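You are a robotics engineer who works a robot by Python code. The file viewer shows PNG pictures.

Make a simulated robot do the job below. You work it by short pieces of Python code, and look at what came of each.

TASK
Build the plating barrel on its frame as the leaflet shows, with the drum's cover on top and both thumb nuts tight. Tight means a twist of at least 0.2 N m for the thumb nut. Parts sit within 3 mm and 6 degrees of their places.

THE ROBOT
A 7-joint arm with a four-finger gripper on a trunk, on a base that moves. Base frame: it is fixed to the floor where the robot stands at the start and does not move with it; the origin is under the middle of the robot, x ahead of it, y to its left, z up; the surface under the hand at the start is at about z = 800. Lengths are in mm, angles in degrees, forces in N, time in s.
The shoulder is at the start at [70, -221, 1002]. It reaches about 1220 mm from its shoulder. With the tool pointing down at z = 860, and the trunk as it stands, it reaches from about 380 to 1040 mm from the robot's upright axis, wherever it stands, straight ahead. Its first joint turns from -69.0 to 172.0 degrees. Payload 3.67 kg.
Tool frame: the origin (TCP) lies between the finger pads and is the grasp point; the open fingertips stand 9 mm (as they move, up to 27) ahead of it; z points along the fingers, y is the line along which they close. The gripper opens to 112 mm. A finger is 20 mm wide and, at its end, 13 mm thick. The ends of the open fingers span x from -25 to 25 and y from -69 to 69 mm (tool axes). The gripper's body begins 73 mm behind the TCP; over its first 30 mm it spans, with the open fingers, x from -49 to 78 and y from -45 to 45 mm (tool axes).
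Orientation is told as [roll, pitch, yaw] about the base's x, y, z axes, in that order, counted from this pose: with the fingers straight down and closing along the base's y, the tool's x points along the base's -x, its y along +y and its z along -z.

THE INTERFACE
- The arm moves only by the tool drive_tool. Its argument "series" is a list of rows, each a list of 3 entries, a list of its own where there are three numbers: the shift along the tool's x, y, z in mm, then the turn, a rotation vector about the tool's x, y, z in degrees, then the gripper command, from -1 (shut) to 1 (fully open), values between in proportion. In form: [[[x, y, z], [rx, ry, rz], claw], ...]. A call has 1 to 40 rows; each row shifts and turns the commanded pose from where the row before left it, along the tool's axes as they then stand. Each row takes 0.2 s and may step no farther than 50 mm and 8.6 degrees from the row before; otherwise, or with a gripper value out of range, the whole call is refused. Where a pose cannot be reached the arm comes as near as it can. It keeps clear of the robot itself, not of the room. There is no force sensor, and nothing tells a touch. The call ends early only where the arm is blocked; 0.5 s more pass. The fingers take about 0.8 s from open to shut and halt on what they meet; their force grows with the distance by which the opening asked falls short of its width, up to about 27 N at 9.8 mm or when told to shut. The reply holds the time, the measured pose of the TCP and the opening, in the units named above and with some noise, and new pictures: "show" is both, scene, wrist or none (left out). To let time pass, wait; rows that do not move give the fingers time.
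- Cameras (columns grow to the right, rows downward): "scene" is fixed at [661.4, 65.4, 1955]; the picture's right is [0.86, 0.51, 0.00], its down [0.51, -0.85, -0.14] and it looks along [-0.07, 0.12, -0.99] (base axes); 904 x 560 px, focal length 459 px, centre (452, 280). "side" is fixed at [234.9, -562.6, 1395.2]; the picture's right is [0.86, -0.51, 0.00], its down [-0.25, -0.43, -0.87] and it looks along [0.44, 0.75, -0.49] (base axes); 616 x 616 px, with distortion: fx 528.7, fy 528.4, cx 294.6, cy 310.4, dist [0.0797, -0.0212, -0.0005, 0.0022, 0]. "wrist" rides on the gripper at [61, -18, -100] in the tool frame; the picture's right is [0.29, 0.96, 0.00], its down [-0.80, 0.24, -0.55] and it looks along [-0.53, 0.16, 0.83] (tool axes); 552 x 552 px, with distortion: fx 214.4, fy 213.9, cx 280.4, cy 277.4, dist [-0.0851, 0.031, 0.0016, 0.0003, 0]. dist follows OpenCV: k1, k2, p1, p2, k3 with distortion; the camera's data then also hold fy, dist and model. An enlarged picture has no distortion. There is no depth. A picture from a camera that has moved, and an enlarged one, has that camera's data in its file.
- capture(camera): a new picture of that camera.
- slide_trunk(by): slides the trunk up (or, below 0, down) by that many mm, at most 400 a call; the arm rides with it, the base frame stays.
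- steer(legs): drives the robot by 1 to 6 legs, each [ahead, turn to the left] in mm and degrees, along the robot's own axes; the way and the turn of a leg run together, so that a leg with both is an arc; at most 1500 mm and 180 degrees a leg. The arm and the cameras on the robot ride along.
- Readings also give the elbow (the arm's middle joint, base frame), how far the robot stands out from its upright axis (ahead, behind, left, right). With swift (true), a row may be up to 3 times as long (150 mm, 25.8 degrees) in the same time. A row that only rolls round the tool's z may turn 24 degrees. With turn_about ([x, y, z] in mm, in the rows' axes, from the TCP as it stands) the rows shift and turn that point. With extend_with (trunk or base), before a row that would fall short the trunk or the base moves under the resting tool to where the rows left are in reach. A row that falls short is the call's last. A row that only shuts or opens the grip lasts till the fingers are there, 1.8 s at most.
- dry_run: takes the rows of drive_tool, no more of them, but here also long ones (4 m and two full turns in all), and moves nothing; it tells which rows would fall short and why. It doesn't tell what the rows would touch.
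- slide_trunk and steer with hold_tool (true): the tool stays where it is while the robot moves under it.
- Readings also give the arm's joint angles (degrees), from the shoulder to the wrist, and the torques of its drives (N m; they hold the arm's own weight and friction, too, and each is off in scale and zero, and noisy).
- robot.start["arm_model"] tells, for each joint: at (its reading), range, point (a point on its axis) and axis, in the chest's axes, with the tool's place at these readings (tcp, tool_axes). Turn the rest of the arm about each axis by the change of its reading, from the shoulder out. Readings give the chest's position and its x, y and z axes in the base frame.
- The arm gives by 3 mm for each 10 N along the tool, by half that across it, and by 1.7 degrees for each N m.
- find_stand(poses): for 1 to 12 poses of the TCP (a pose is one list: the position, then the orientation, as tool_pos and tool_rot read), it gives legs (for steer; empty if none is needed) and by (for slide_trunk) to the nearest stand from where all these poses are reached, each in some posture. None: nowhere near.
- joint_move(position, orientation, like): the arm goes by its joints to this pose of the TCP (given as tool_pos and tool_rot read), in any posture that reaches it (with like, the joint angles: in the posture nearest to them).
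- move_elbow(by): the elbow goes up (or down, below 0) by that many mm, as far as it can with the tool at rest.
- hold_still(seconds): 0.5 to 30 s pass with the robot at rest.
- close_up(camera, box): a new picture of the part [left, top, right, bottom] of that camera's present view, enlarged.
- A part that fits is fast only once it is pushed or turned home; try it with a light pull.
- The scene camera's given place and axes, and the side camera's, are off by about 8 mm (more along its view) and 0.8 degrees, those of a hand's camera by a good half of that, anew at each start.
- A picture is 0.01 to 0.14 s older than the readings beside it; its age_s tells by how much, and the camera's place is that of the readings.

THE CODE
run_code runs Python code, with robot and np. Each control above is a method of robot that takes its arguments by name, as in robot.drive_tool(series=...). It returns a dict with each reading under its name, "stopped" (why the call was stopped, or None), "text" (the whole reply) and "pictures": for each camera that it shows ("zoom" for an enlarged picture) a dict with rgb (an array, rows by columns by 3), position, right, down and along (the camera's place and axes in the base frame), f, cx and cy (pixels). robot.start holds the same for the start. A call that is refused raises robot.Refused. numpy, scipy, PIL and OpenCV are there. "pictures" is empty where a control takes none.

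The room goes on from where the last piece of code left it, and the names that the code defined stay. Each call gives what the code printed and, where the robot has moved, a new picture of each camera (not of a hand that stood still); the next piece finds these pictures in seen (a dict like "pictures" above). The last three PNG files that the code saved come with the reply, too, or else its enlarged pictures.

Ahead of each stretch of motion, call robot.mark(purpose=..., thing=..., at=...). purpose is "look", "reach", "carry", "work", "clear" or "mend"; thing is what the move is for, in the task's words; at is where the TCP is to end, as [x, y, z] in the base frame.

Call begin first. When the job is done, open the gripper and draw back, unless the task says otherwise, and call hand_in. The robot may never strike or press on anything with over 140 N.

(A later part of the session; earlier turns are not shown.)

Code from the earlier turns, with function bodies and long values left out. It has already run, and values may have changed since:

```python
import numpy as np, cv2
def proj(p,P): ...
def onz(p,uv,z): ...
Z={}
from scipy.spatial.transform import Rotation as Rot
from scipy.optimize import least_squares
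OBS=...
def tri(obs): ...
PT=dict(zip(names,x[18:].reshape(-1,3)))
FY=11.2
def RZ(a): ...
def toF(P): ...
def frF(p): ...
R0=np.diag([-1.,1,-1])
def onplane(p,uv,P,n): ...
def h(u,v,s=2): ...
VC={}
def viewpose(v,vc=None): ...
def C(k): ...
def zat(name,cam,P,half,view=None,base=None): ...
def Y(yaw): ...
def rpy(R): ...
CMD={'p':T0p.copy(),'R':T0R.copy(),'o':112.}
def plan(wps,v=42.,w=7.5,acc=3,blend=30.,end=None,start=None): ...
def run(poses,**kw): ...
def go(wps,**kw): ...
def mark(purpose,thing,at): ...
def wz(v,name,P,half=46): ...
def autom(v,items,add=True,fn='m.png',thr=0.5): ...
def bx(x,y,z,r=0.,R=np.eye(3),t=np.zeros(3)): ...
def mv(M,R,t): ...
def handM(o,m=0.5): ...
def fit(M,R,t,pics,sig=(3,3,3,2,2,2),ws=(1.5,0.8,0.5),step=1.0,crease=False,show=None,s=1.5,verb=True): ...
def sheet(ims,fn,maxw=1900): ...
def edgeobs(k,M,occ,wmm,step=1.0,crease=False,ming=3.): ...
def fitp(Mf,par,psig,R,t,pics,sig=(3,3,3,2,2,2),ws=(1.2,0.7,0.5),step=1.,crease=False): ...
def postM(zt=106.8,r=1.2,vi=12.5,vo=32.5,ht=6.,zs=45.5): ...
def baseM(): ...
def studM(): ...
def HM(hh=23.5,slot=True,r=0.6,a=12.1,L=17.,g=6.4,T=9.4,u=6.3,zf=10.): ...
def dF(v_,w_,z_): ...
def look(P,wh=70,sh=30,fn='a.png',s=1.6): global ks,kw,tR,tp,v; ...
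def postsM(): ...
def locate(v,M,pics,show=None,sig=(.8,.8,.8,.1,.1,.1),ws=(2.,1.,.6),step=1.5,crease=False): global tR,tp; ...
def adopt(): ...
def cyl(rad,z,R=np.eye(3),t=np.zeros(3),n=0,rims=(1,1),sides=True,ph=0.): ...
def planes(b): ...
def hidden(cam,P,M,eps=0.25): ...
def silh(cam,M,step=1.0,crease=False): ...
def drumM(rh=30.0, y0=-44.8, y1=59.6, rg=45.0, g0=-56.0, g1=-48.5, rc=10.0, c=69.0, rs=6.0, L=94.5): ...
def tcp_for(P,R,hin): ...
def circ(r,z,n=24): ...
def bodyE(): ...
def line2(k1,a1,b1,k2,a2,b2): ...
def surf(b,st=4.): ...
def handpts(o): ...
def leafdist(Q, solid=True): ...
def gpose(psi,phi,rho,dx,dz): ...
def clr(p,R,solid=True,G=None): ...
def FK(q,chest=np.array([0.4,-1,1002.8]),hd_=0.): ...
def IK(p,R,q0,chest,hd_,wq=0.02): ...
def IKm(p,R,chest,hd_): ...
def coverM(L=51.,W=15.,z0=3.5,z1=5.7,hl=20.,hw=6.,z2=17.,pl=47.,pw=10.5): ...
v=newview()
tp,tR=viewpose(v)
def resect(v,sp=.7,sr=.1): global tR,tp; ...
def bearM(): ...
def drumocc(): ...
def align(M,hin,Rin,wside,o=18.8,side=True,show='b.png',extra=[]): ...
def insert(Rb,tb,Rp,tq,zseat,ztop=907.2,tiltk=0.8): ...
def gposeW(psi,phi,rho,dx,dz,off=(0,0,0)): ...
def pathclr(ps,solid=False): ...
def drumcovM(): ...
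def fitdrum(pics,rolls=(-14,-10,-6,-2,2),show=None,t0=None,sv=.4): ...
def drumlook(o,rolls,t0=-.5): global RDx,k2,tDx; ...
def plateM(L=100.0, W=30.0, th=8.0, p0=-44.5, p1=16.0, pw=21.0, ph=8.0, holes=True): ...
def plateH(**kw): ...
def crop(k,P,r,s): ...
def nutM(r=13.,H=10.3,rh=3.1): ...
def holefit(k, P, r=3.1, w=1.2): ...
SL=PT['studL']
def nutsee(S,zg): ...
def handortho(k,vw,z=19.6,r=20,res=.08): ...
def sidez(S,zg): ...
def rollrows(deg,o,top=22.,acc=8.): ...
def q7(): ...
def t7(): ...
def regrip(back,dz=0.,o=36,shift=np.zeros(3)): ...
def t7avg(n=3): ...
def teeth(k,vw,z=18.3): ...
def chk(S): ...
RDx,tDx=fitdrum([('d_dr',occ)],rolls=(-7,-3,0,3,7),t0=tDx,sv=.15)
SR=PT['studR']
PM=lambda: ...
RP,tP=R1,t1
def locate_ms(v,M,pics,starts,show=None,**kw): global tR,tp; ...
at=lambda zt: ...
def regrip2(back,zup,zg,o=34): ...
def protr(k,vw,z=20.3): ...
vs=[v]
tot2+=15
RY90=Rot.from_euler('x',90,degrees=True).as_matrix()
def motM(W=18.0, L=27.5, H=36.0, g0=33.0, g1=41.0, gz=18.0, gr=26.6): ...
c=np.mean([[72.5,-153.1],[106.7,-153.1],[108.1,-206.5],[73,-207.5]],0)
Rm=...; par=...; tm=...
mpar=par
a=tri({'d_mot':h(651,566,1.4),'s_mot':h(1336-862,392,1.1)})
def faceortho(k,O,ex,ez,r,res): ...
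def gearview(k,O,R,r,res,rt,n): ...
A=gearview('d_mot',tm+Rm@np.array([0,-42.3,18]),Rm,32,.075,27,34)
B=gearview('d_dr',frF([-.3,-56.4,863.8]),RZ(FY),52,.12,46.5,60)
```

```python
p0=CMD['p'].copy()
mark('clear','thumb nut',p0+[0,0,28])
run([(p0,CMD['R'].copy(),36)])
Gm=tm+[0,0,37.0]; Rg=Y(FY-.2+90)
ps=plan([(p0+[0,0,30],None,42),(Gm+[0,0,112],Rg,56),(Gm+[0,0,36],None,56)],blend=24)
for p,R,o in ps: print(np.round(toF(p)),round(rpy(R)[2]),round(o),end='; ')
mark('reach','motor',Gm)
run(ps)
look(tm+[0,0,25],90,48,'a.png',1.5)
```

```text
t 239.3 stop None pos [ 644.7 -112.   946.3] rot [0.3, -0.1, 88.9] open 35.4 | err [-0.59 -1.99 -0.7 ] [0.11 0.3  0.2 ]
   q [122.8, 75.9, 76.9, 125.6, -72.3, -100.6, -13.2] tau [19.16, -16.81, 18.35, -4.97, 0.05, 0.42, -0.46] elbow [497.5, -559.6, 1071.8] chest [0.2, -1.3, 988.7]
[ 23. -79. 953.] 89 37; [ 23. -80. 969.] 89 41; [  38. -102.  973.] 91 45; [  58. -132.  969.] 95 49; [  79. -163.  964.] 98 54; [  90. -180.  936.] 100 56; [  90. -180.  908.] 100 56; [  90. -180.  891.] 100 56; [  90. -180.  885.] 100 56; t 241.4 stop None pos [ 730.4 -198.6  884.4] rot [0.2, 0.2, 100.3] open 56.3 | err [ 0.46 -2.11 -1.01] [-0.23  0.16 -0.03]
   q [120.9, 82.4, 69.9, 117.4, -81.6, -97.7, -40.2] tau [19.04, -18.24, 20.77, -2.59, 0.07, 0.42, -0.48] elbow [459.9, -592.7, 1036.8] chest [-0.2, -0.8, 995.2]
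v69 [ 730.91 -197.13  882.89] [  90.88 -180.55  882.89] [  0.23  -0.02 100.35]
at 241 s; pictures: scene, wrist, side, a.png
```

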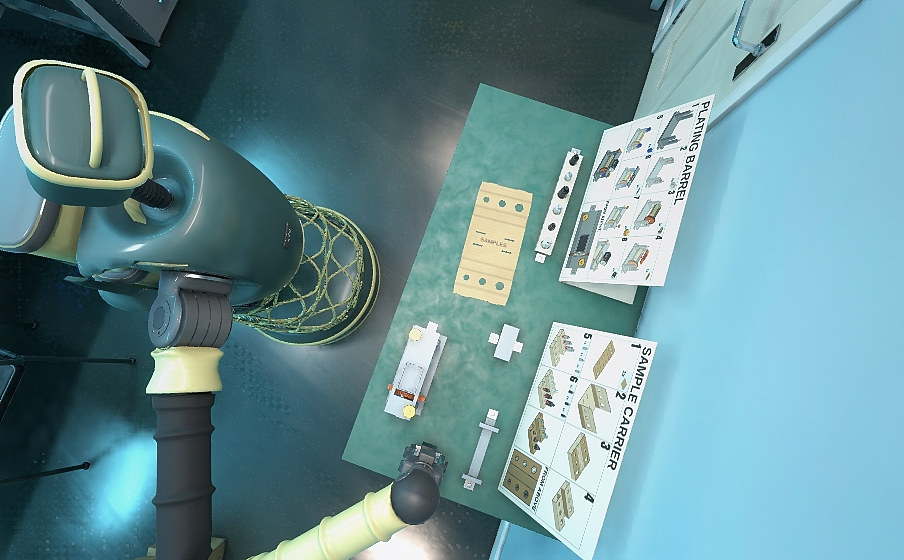

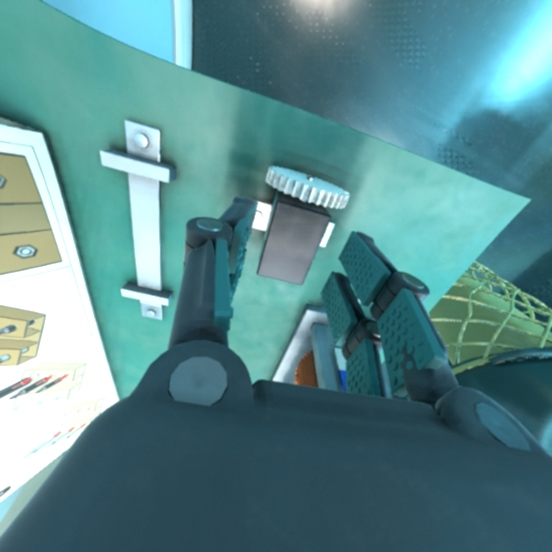

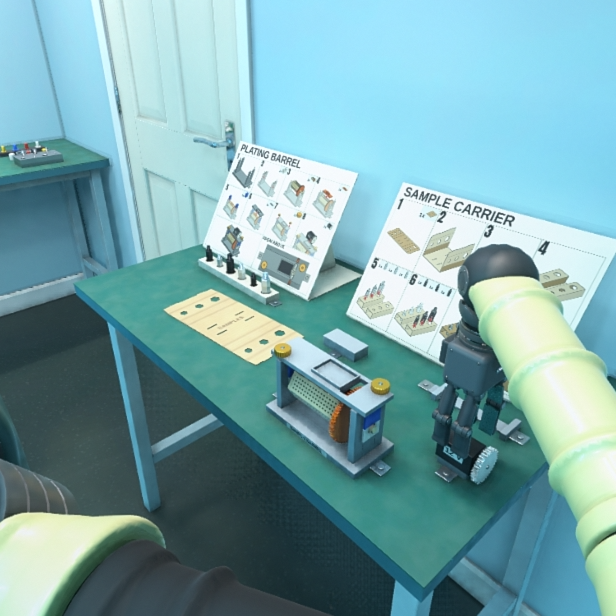

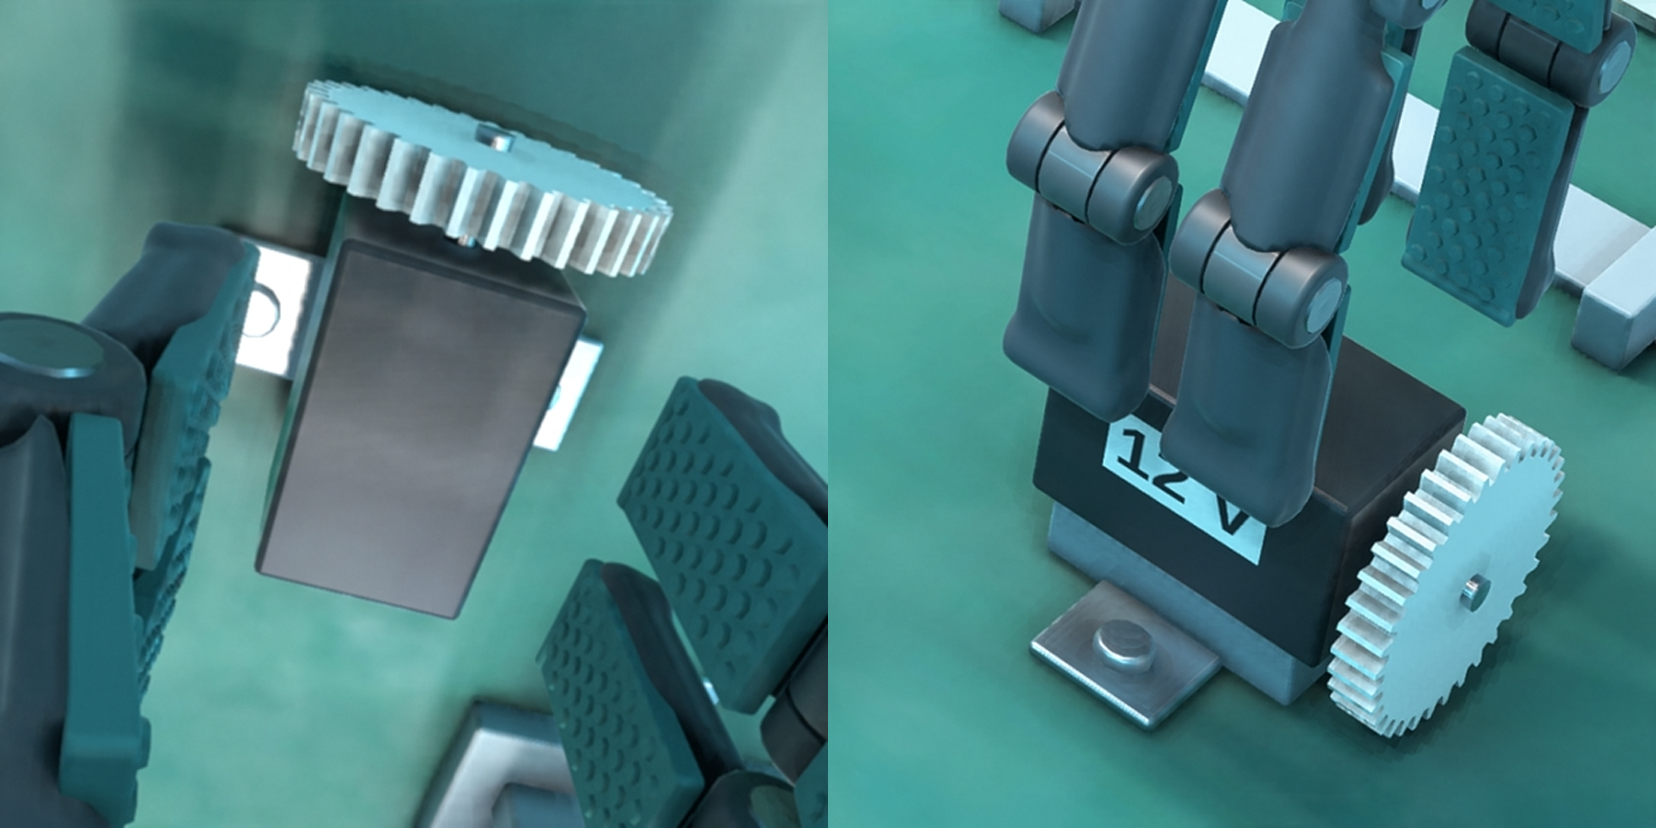

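```python
mpar=dict(W=17.85,L=27.4,H=35.85)
MM=lambda: motM(**mpar,g0=34.2,g1=42.0)
occH=mv(handM(56.3,1.5),tR,tp)
locate_ms(v,mv(MM()[:1],Rm,tm),[(kw,occH+mv(MM()[1:],Rm,tm))],[(0,0,0),(0,-1,1.5),(-1,0,1)],show='a.png',sig=(1,1,1,.06,.06,.1),ws=(1.5,.8,.5))
print('hand vs grasp',toF(tp)-toF(Gm))
zat('s_pk','scene',frF([0,-14,915]),47); zat('d_pk','side',frF([0,-14,915]),40); zat('d_dr','side',frF([0,-5,870]),50)
def rimM(p0=-44.3,p1=16.6,pw=21.1,wl=2.2,ph=5.5):
    th=8
    return [bx((s*(pw-wl),s*pw),(p0,p1),(th-1,th+ph),.3) for s in (-1,1)]+[bx((-pw,pw),(p0,p0+wl),(th-1,th+ph),.3),bx((-pw,pw),(p1-wl,p1),(th-1,th+ph),.3)]
def toportho(k,z,O=(0,-14),r=42,res=.1):
    return faceortho(k,frF([O[0],O[1],z]),dF(0,-1,0),dF(1,0,0),r,res)
ims=[]
for k in ('s_pk','d_pk'):
    im=toportho(k,921.2)
    for w_ in (16.6,14.4,-42.1,-44.3): x=int(round(420-(w_+14)/.1)); im[::6,x]=(255,0,0)
    for v_ in (21.1,18.9,-18.9,-21.1): y=int(round(420-v_/.1)); im[y,::6]=(255,0,0)
    ims.append(im)
sheet(ims,'b.png')
RDx,tDx=fitdrum([('d_dr',mv(PM(),RP,tP)+postsM())],rolls=(-6,0,6),t0=tDx,sv=.15)
```

```text
(0, 0, 0) 66 [ 731.73 -198.95  885.13] [  0.23  -0.01 100.3 ]
(0, -1, 1.5) 67 [ 731.74 -198.98  885.22] [  0.23  -0.02 100.29]
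(-1, 0, 1) 100 [ 729.69 -197.84  884.02] [  0.27  -0.01 100.26]
fit d [-0.01 -0.01 -0.01  0.   -0.    0.  ] sd [0.04 0.06 0.08 0.02 0.02 0.02] n [129] mad 0.06
tool [ 729.7  -197.83  884.03] [  89.56 -181.01  884.03] [  0.27  -0.01 100.26] true-cmd [-0.24 -1.34 -1.38]
hand vs grasp [-0.48 -1.27 34.62]
-6 171 [ -0.86  -0.33 863.71] [-0.05 -0.3   0.  ]
0 171 [ -0.86  -0.32 863.71] [-0.05 -0.31 -0.  ]
6 171 [ -0.86  -0.33 863.71] [-0.05 -0.29 -0.  ]
at 241 s; pictures: a.png, b.png
```

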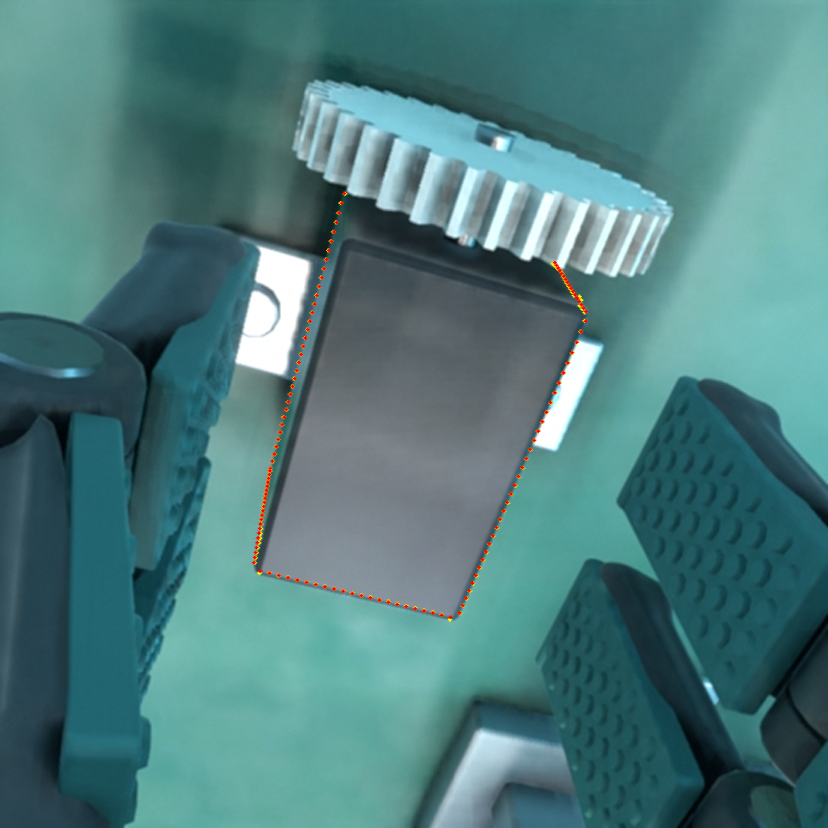

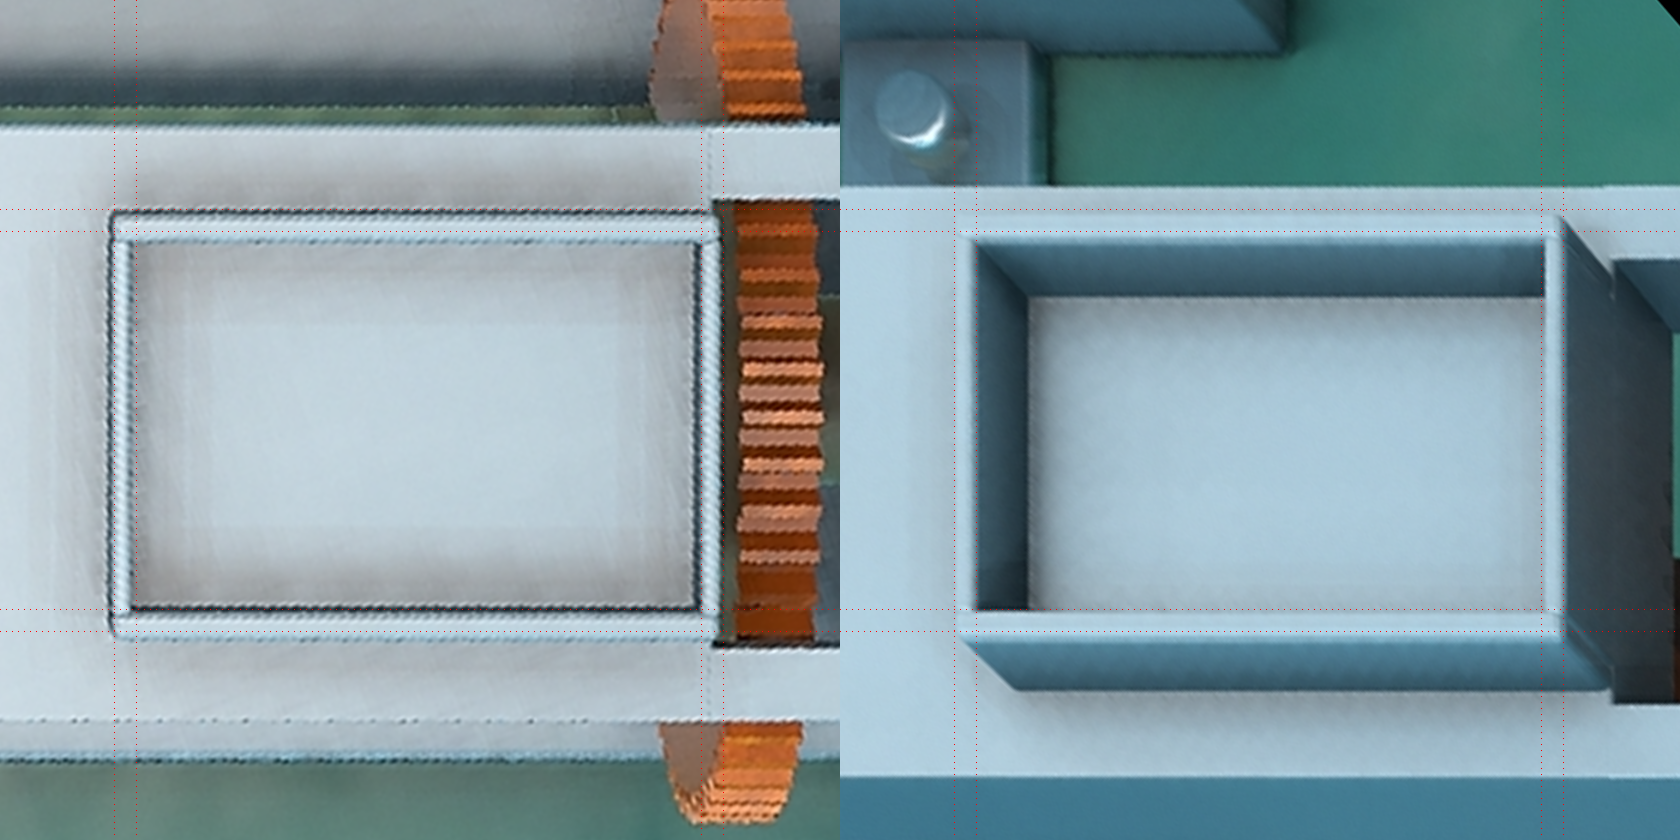

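```python
PK=frF([-0.6,-13.8,915.6])
adopt()
go([(Gm+[0,0,22],Rg,52,14),(Gm,None,46,10)],blend=5)
run([(Gm,Rg,o) for o in (41,37,33)]+[(Gm,Rg,0)])
look(tm+[0,0,25],100,48,None)
occH=mv(handM(35.8,1.5),tR,tp); arm=[bx((-60,110),(-70,70),(-400,-73),0,tR,tp)]
R2,t2=fit(MM(),Rm,tm,[(ks,occH+arm)],sig=(.7,.3,.1,.1,.1,.4),ws=(1.2,.6)); print(toF(t2))
Rw,tw=fit(MM()[:1],R2,t2,[(kw,occH+mv(MM()[1:],R2,t2))],sig=(1,1,1,.3,.3,.5),ws=(2,1,.6),show='a.png')
print('in hand',tR.T@(tw-tp),Rot.from_matrix((R0@RZ(-90)).T@tR.T@Rw).as_rotvec(degrees=True))
```

```text
t 242.9 stop None pos [ 730.2 -197.4  849.2] rot [-0.3, -0.1, 100.3] open 45.7 | err [ 0.26 -0.91 -0.21] [ 0.15 -0.28 -0.03]
   q [119.2, 83.0, 67.8, 118.3, -83.8, -94.2, -40.2] tau [17.92, -16.65, 20.33, -2.22, 0.07, 0.44, -0.55] elbow [459.5, -595.7, 1026.3] chest [-0.2, -0.8, 995.2]
t 244.2 stop None pos [ 730.4 -197.2  848.9] rot [-0.3, 0.0, 100.3] open 35.8 | err [ 0.46 -0.71 -0.51] [ 0.05 -0.3  -0.03]
   q [119.2, 82.9, 67.7, 118.3, -83.9, -94.2, -40.2] tau [18.26, -17.79, 19.87, -1.54, 0.23, 0.46, -0.53] elbow [461.4, -593.3, 1031.3] chest [-0.2, -0.8, 995.3]
v70 [ 729.24 -195.6   849.84] [  89.51 -178.75  849.84] [ -0.15  -0.08 100.36]
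fit d [-0.51 -0.17 -0.02  0.01 -0.01  0.14] sd [0.18 0.07 0.1  0.09 0.1  0.16] n [133] mad 0.23
[  89.54 -179.91  812.4 ]
fit d [ 1.4   0.53  1.98  0.13  0.1  -0.42] sd [0.15 0.22 0.26 0.27 0.24 0.17] n [89] mad 0.05
in hand [ 0.68 -1.33 35.47] [ 0.12  0.33 -0.3 ]
at 244 s; pictures: scene, wrist, side, a.png
```

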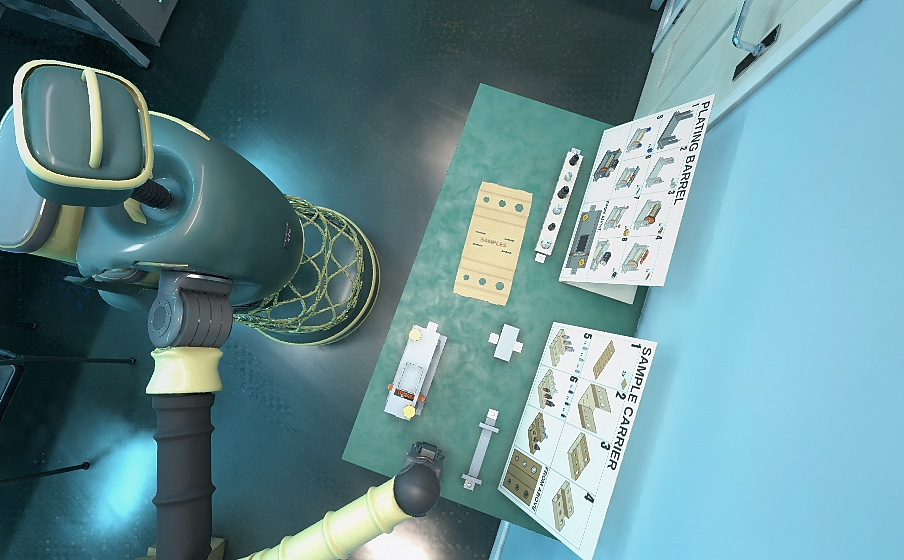

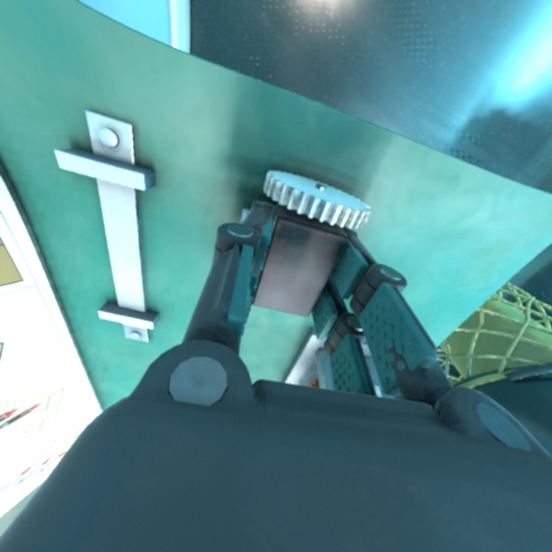

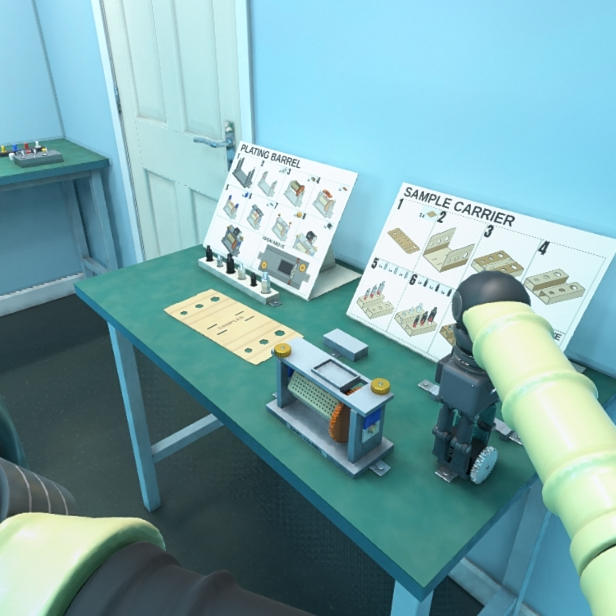

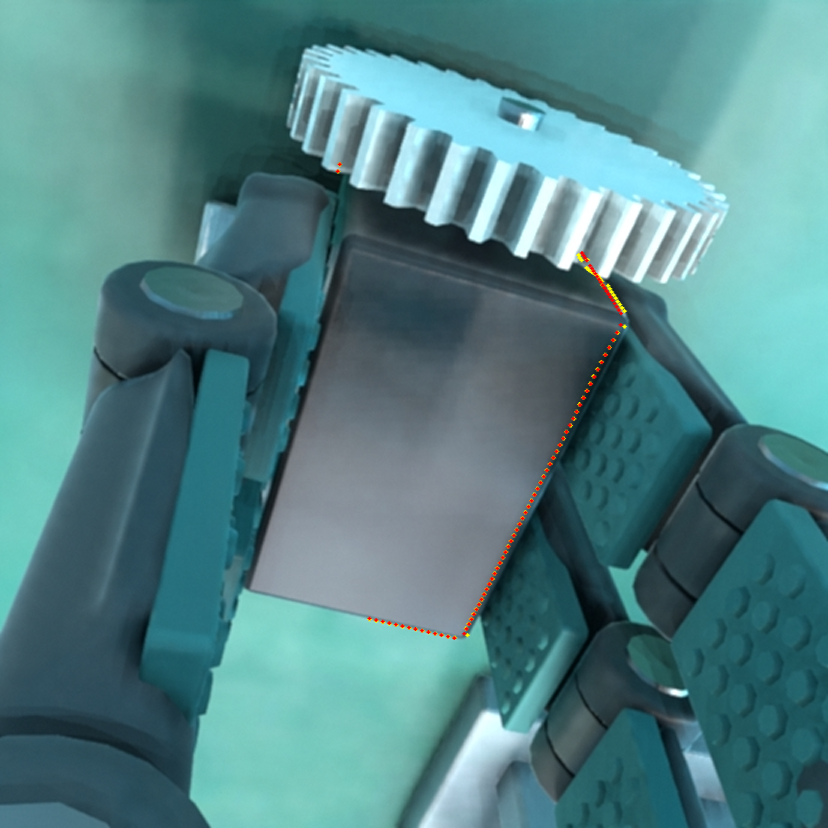

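```python
hm=np.array([0.2,0,37.0]); Rmin=R0@RZ(-90); Rh=Y(FY+90.03)
Ht=tcp_for(PK+[0,0,14.5],Rh,hm); p0=CMD['p'].copy()
ps=plan([(p0+[0,0,20],None,0,18),(p0+dF(-6,8,142),Rh,0),(Ht+[0,0,26],None,0),(Ht,None,0,14)],blend=36,v=40)
for p,R,o in ps: print(np.round(toF(p)),end='; ')
mark('carry','motor',Ht-[0,0,14.5])
run(ps)
look(PK+[0,0,25],110,48,'a.png',1.5)
```

```text
[  90. -180.  855.]; [  90. -180.  871.]; [  89. -178.  895.]; [  87. -176.  930.]; [  85. -172.  968.]; [  72. -148.  991.]; [  54. -115.  992.]; [ 36. -82. 992.]; [ 19. -50. 993.]; [  6. -26. 993.]; [ -0. -14. 986.]; [ -1. -14. 973.]; [ -1. -14. 967.]; t 247.2 stop None pos [609.6 -50.  966.4] rot [-0.2, 0.0, 101.0] open 35.8 | err [-0.86 -0.29 -0.7 ] [ 0.04 -0.2   0.44]
   q [126.3, 69.0, 73.8, 128.4, -69.2, -96.1, -16.8] tau [22.28, -15.39, 19.14, -6.51, 0.06, 0.34, -0.5] elbow [524.8, -519.4, 1120.8] chest [0.6, -0.7, 1001.7]
v71 [609.72 -48.56 967.56] [ -1.12 -12.33 967.56] [ -0.17  -0.2  100.88]
at 247 s; pictures: scene, wrist, side, a.png
```

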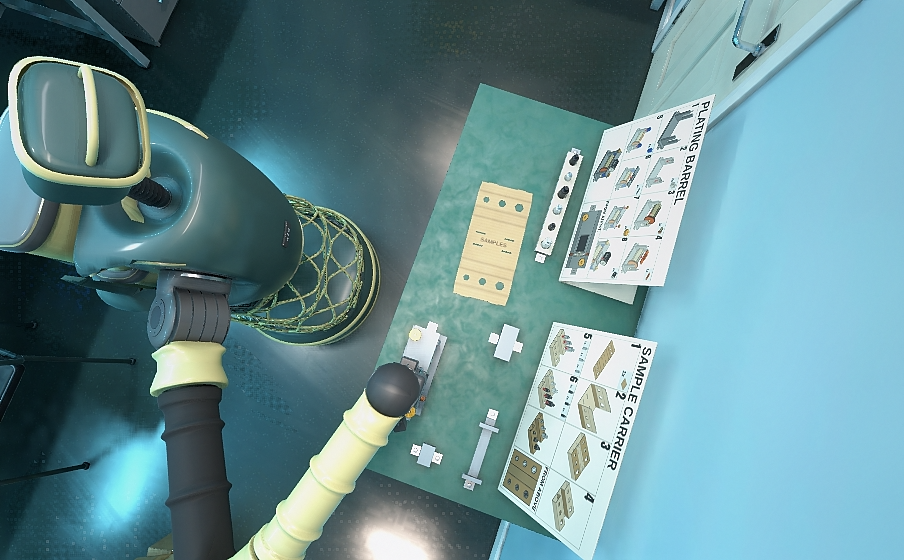

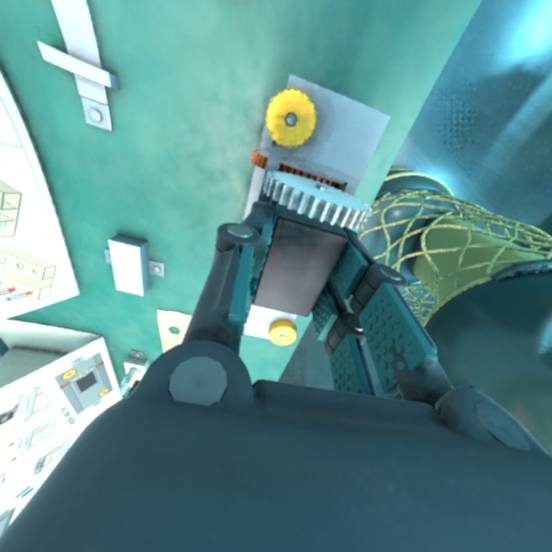

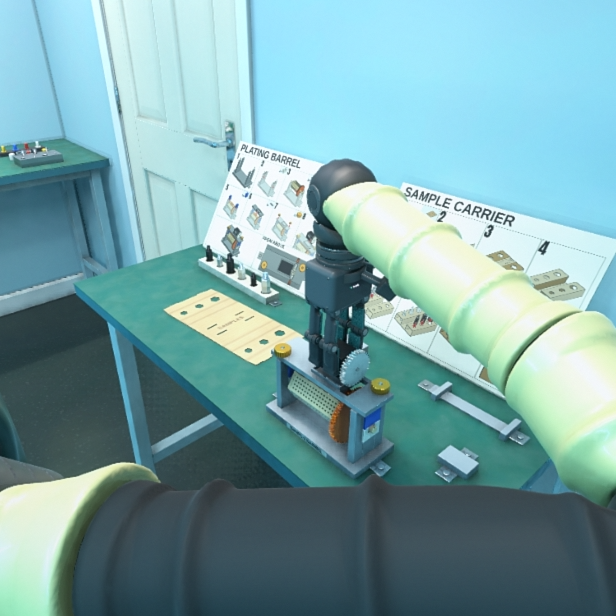

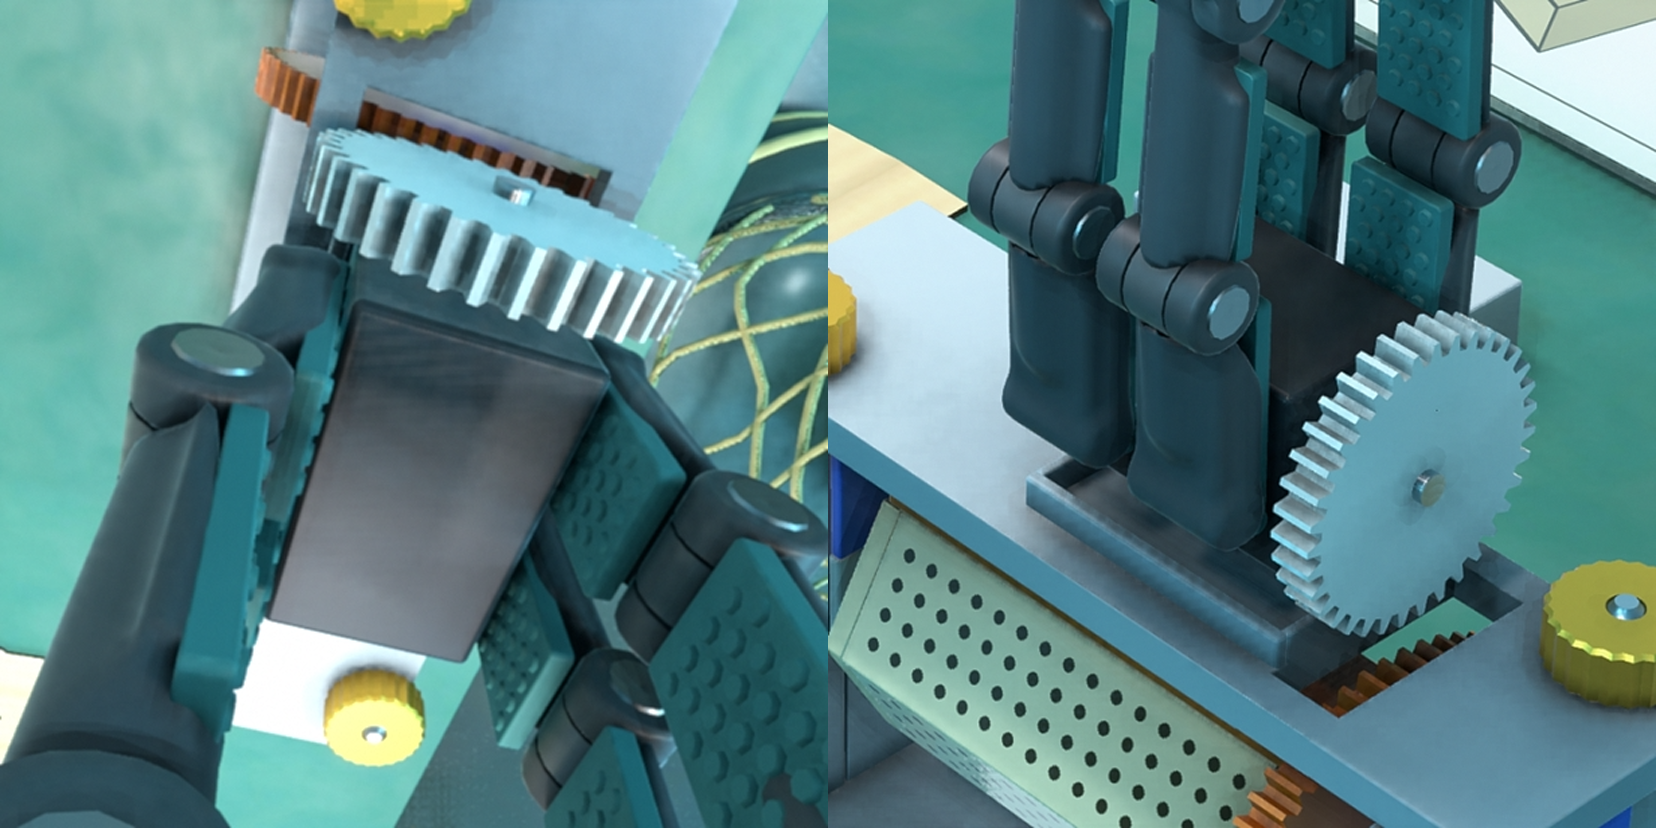

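```python
kR=wz(v,'studR',SR,40); kL=wz(v,'studL',SL,40)
def tipfind(k,S,r=2.05):
    best=None
    for dx in (-1.5,0,1.5):
        for dy in (-1.5,0,1.5):
            P,rr,m=holefit(k,S+[dx,dy,0],r,.4); s=abs(rr-r)+m
            if best is None or s<best[0]: best=(s,P,rr,m)
    print(k,best[1]-S,best[2:]); return tuple(proj(C(k),best[1])[0])
OBS['studR'][kR]=tipfind(kR,SR); OBS['studL'][kL]=tipfind(kL,SL)
print(list(OBS['tabD']),list(OBS['tabM']),toF(PT['tabD']),toF(PT['tabM']))
autom(v,[('tabD','w_mid',8),('tabM',list(OBS['tabM'])[0],8),('hex1','v12_hex1',10)],thr=.6)
resect(v)
for n in OBS:
    for k,uv in OBS[n].items():
        if Z[k].get('view')==v and Z[k]['cam']=='wrist': print(n,onz(C(k),uv,PT[n][2])-PT[n])
ims=[]
for k,n in ((kR,'studR'),(kL,'studL')):
    im=crop(k,PT[n],70,4); ims.append(im)
Rb=tR@Rmin; tb=tp+tR@hm
im=faceortho(kw,tb+Rb@np.array([0,0,35.85]),-Rb[:,1],Rb[:,0],36,.08); c=im.shape[0]//2
for y in (-27.4,27.4): im[::6,int(round(c+y/.08))]=(255,0,0)
for x in (-17.85,17.85): im[int(round(c+x/.08)),::6]=(255,0,0)
sheet(ims+[im],'a.png'); print(toF(tb)-toF(PK))
```

```text
v71_studR [ 0.7  -0.05  0.  ] (np.float64(2.0401977297032494), np.float64(0.08614755491278159))
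v71_studL [-0.72  1.07  0.  ] (np.float64(2.019081875750166), np.float64(0.038408715710948615))
['s_frame', 'd_frame', 'd_drum', 's_drum', 'w_mid', 'w_frame', 'v37_tabD', 'v38_tabD'] ['s_plate', 'd_plate'] [152.9  135.27 805.07] [  62.37 -179.9   805.29]
tabD 0.62 [0.36 0.04]
tabM 0.0 [0. 0.]
hex1 0.0 [0. 0.]
resect [-0.48  0.05 -1.07  0.06 -0.05 -0.14] [609.24 -48.51 966.49] [ -0.23  -0.24 100.73] true-cmd [-1.22  1.2  -0.61]
studL [-0.38  0.2   0.  ]
studR [0.09 0.03 0.  ]
tabD [ 0.08 -1.25  0.  ]
[-0.83  1.56 13.89]
at 247 s; pictures: m.png, a.png
```

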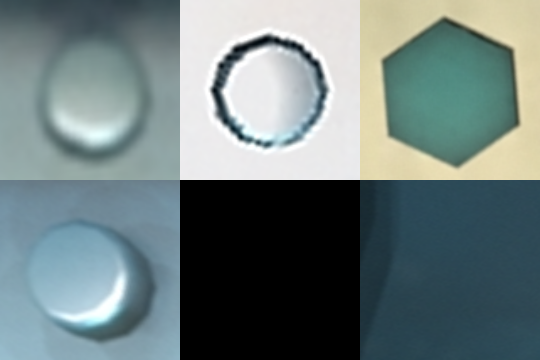

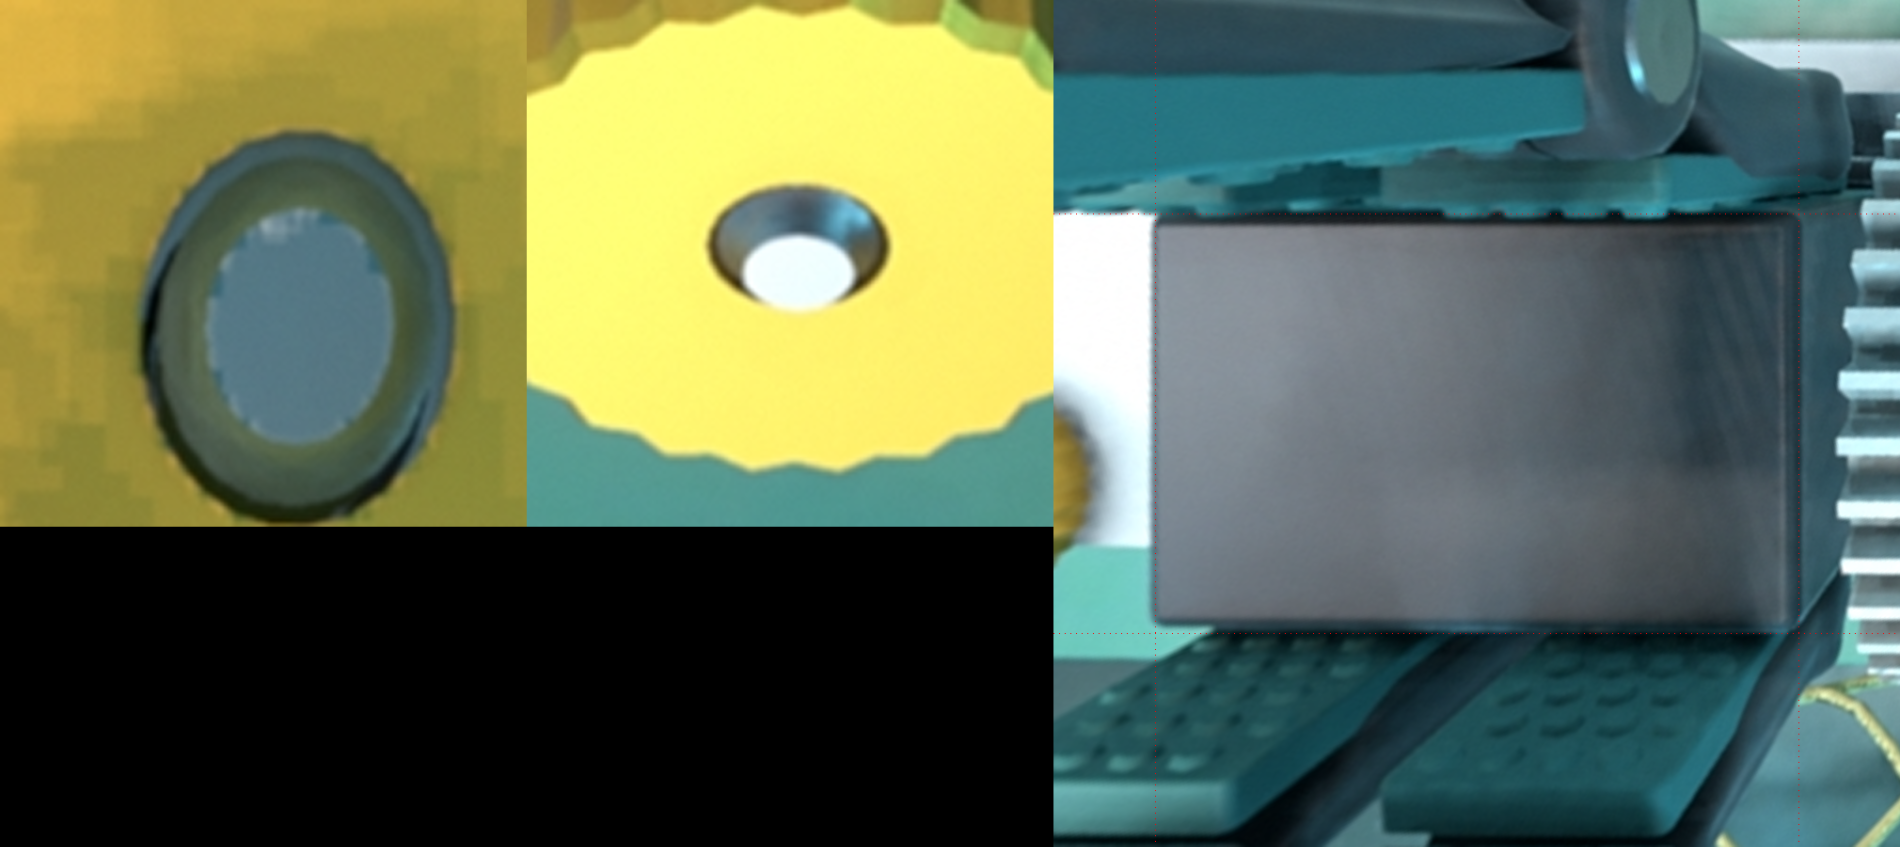

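```python
OBS['tabD'].pop(v+'_tabD',None); hm=np.array([0.0,0,36.7])
resect(v,sp=.8,sr=.15)
for n in ('studL','studR'):
    for k,uv in OBS[n].items():
        if Z[k].get('view')==v and Z[k]['cam']=='wrist': print(n,onz(C(k),uv,PT[n][2])-PT[n])
Rb=tR@Rmin; tb=tp+tR@hm; print('by studs',toF(tb)-toF(PK),rpy(tR))
def circfit(k,O,ex,ez,r,w=.5):
    p=C(k); O=np.array(O,float); im=cv2.GaussianBlur(p['rgb'].astype(np.float32),(0,0),0.8)
    for ww in (w*2,w,w*.5):
        th=np.linspace(0,2*np.pi,72,endpoint=False); s=np.linspace(-ww,ww,41); U=np.c_[np.cos(th),np.sin(th)]
        L=U[:,None,:]*np.maximum(r+s,.2)[None,:,None]; Q=O+L[...,:1]*ex+L[...,1:]*ez; uv=proj(p,Q.reshape(-1,3)).reshape(72,41,2).astype(np.float32)
        I=cv2.remap(im,uv[...,0],uv[...,1],cv2.INTER_LINEAR); j=np.linalg.norm(np.gradient(I,axis=1),axis=2).argmax(1); E=L[np.arange(72),j]
        sol=least_squares(lambda x:np.linalg.norm(E-x[:2],axis=1)-x[2],[0,0,r],loss='cauchy',f_scale=.1); O=O+sol.x[0]*ex+sol.x[1]*ez; r=sol.x[2]
    return O,r,np.median(np.abs(sol.fun))
O,r,m=circfit('d_mot',tm+Rm@np.array([0,-44.4,18.3]),Rm[:,0],Rm[:,2],2.8); sh=Rm.T@(onplane(C('d_mot'),proj(C('d_mot'),O)[0],tm,Rm[:,0])-tm); print('shaft end',sh,r,m)
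O0=onplane(C(ks),h(1433-828,490,1.5*552/616),tb+Rb@sh,Rb[:,1]); O,r,m=circfit(ks,O0,Rb[:,0],Rb[:,2],r); uv=proj(C(ks),O)[0]
print(r,m,'side, at same height',toF(onz(C(ks),uv,(tb+Rb@sh)[2]))-toF(tb+Rb@sh))
k3=wz(v,'pl',frF([0,-75,915]),80); occH=mv(handM(35.8,1.5),tR,tp); nocc=[cyl(14,(-13,1),np.eye(3),SR),cyl(14,(-13,1),np.eye(3),SL)]
vc=VC[v].copy()
locate(v,mv(PM()[:1],RP,tP),[(k3,occH+nocc+mv(MM(),Rb,tb)),(kw,occH+nocc+mv(MM(),Rb,tb))],show='a.png',sig=(.5,.5,.3,.06,.06,.2),ws=(.8,.5)); print('by plate',toF(tp+tR@hm)-toF(PK))
sheet([crop('d_mot',tm+Rm@sh,40,6),crop(ks,O,40,6)],'b.png')
```

```text
resect [-0.41  0.13 -1.19 -0.03 -0.01 -0.23] [609.31 -48.43 966.36] [ -0.17  -0.17 100.65] true-cmd [-1.15  1.28 -0.74]
studL [-0.11  0.04  0.  ]
studR [0.03 0.   0.  ]
by studs [-0.8   1.77 14.06] [ -0.17  -0.17 100.65]
shaft end [  0.   -44.62  18.56] 2.9336836551764685 0.16498577489378485
2.9699468389625046 0.12443945466080719 side, at same height [1.26 0.26 0.  ]
fit d [-0.63  0.68 -0.34  0.01  0.   -0.31] sd [0.07 0.08 0.13 0.06 0.06 0.05] n [94, 52] mad 0.03
tool [609.94 -49.11 966.7 ] [ -1.   -12.91 966.7 ] [ -0.17  -0.15 100.96] true-cmd [-0.52  0.6  -0.4 ]
by plate [-0.29  0.99 14.4 ]
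at 247 s; pictures: a.png, b.png
```

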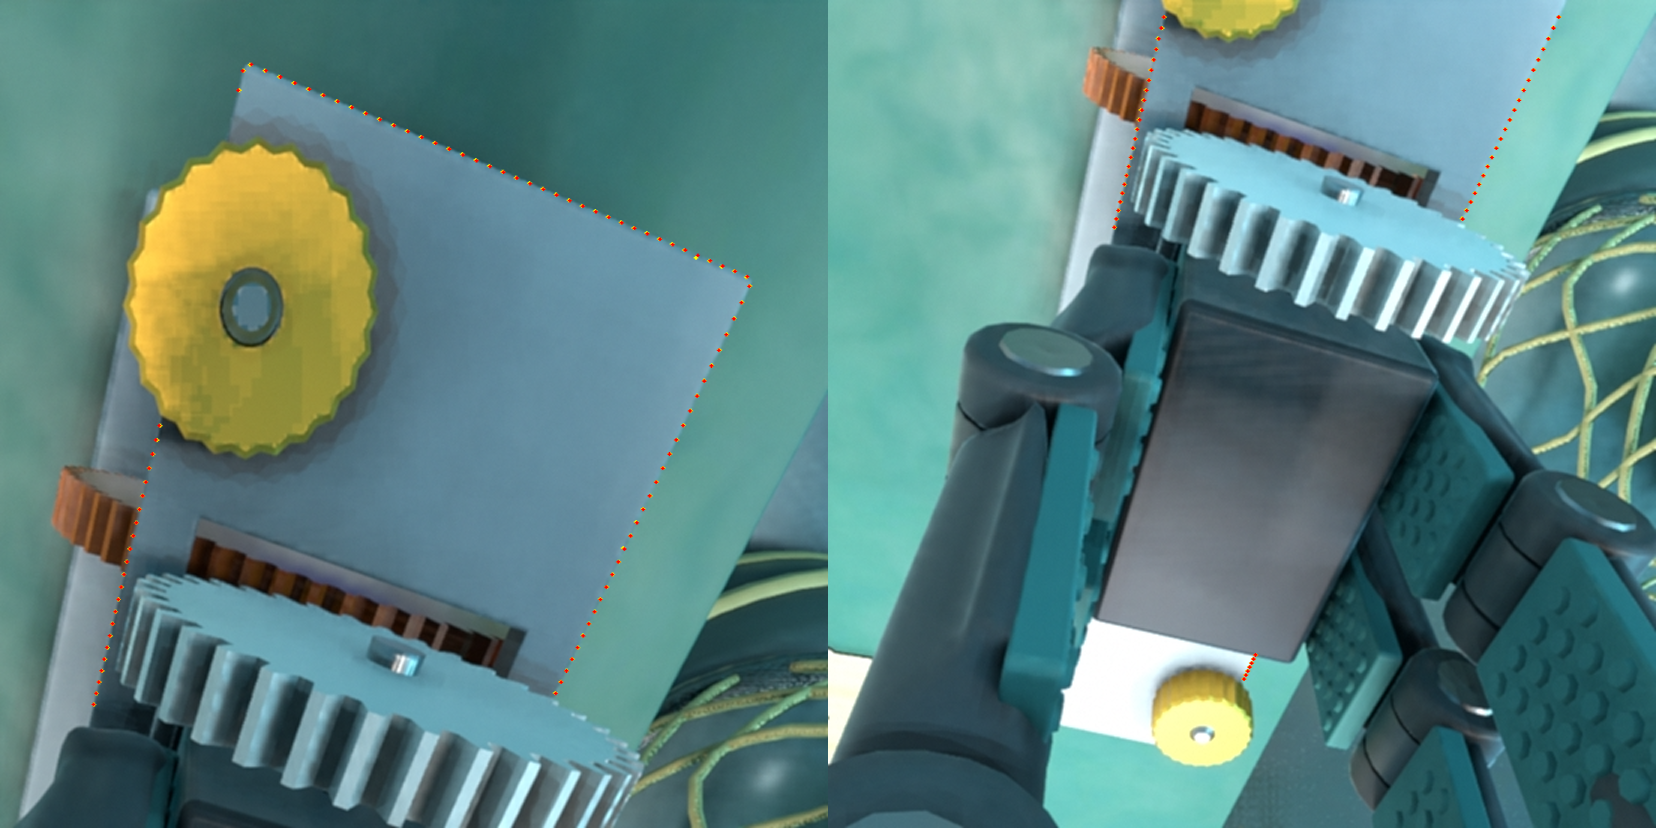

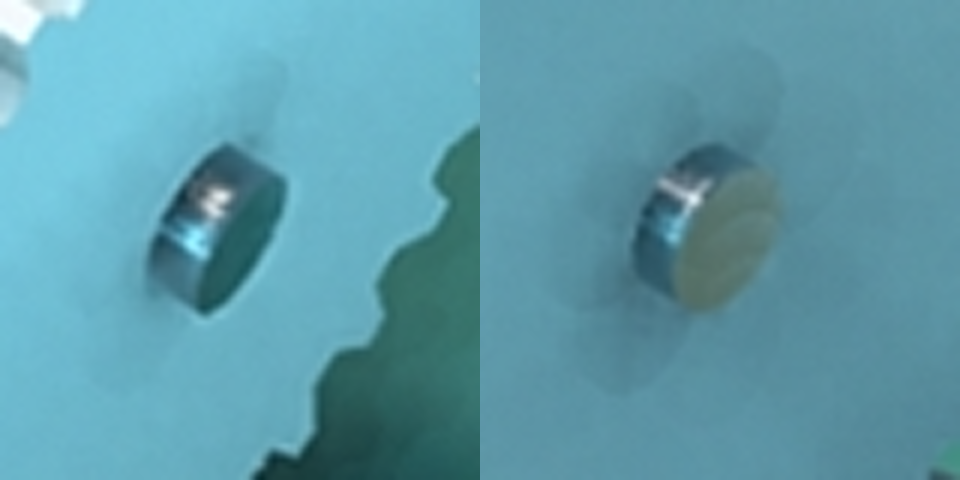

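```python
R1,t1=fit(PM()[:1],RP,tP,[('s_pk',nocc),('d_pk',nocc),('d_dr',nocc)],sig=(.7,.7,.3,.1,.2,.3),ws=(1.2,.6),crease=True,show='a.png',s=1)
print('plate',toF(t1),Rot.from_matrix(RZ(FY).T@R1).as_rotvec(degrees=True))
for k in ('s_pk','d_pk','d_dr',ks):
    for S in (SL,SR):
        uv=proj(C(k),S)[0]; H_,W_=Z[k]['rgb'].shape[:2]
        if 25<uv[0]<W_-25 and 25<uv[1]<H_-25: P,r,m=holefit(k,S,2.05,.3); print(k,toF(P),r,m)
VC[v]=vc.copy(); tp,tR=viewpose(v)
# plate edges and the stud in the wrist picture, in the frame's axes
im=faceortho(k3,frF([0,-78,915.6]),dF(0,-1,0),dF(1,0,0),36,.08); c=im.shape[0]//2
for w_ in (-99.9+toF(t1)[1],): im[::6,int(round(c-(w_+78)/.08))]=(255,0,0)
for v_ in (-29.9,29.9): im[int(round(c-(v_+toF(t1)[0])/.08)),::6]=(255,0,0)
im2=faceortho('s_pk',frF([0,-78,915.6]),dF(0,-1,0),dF(1,0,0),36,.08)
for w_ in (-99.9+toF(t1)[1],): im2[::6,int(round(c-(w_+78)/.08))]=(255,0,0)
for v_ in (-29.9,29.9): im2[int(round(c-(v_+toF(t1)[0])/.08)),::6]=(255,0,0)
sheet([im,im2],'b.png')
```

```text
fit d [-0.21  0.01  0.07  0.11  0.18  0.08] sd [0.02 0.03 0.02 0.03 0.04 0.02] n [410, 301, 314] mad 0.06
plate [ -0.84   0.37 907.84] [ 0.13 -0.25  0.11]
s_pk [ 22.37 -79.99 927.67] 2.0440336788052806 0.09296906017468509
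at 247 s; pictures: a.png, b.png
```

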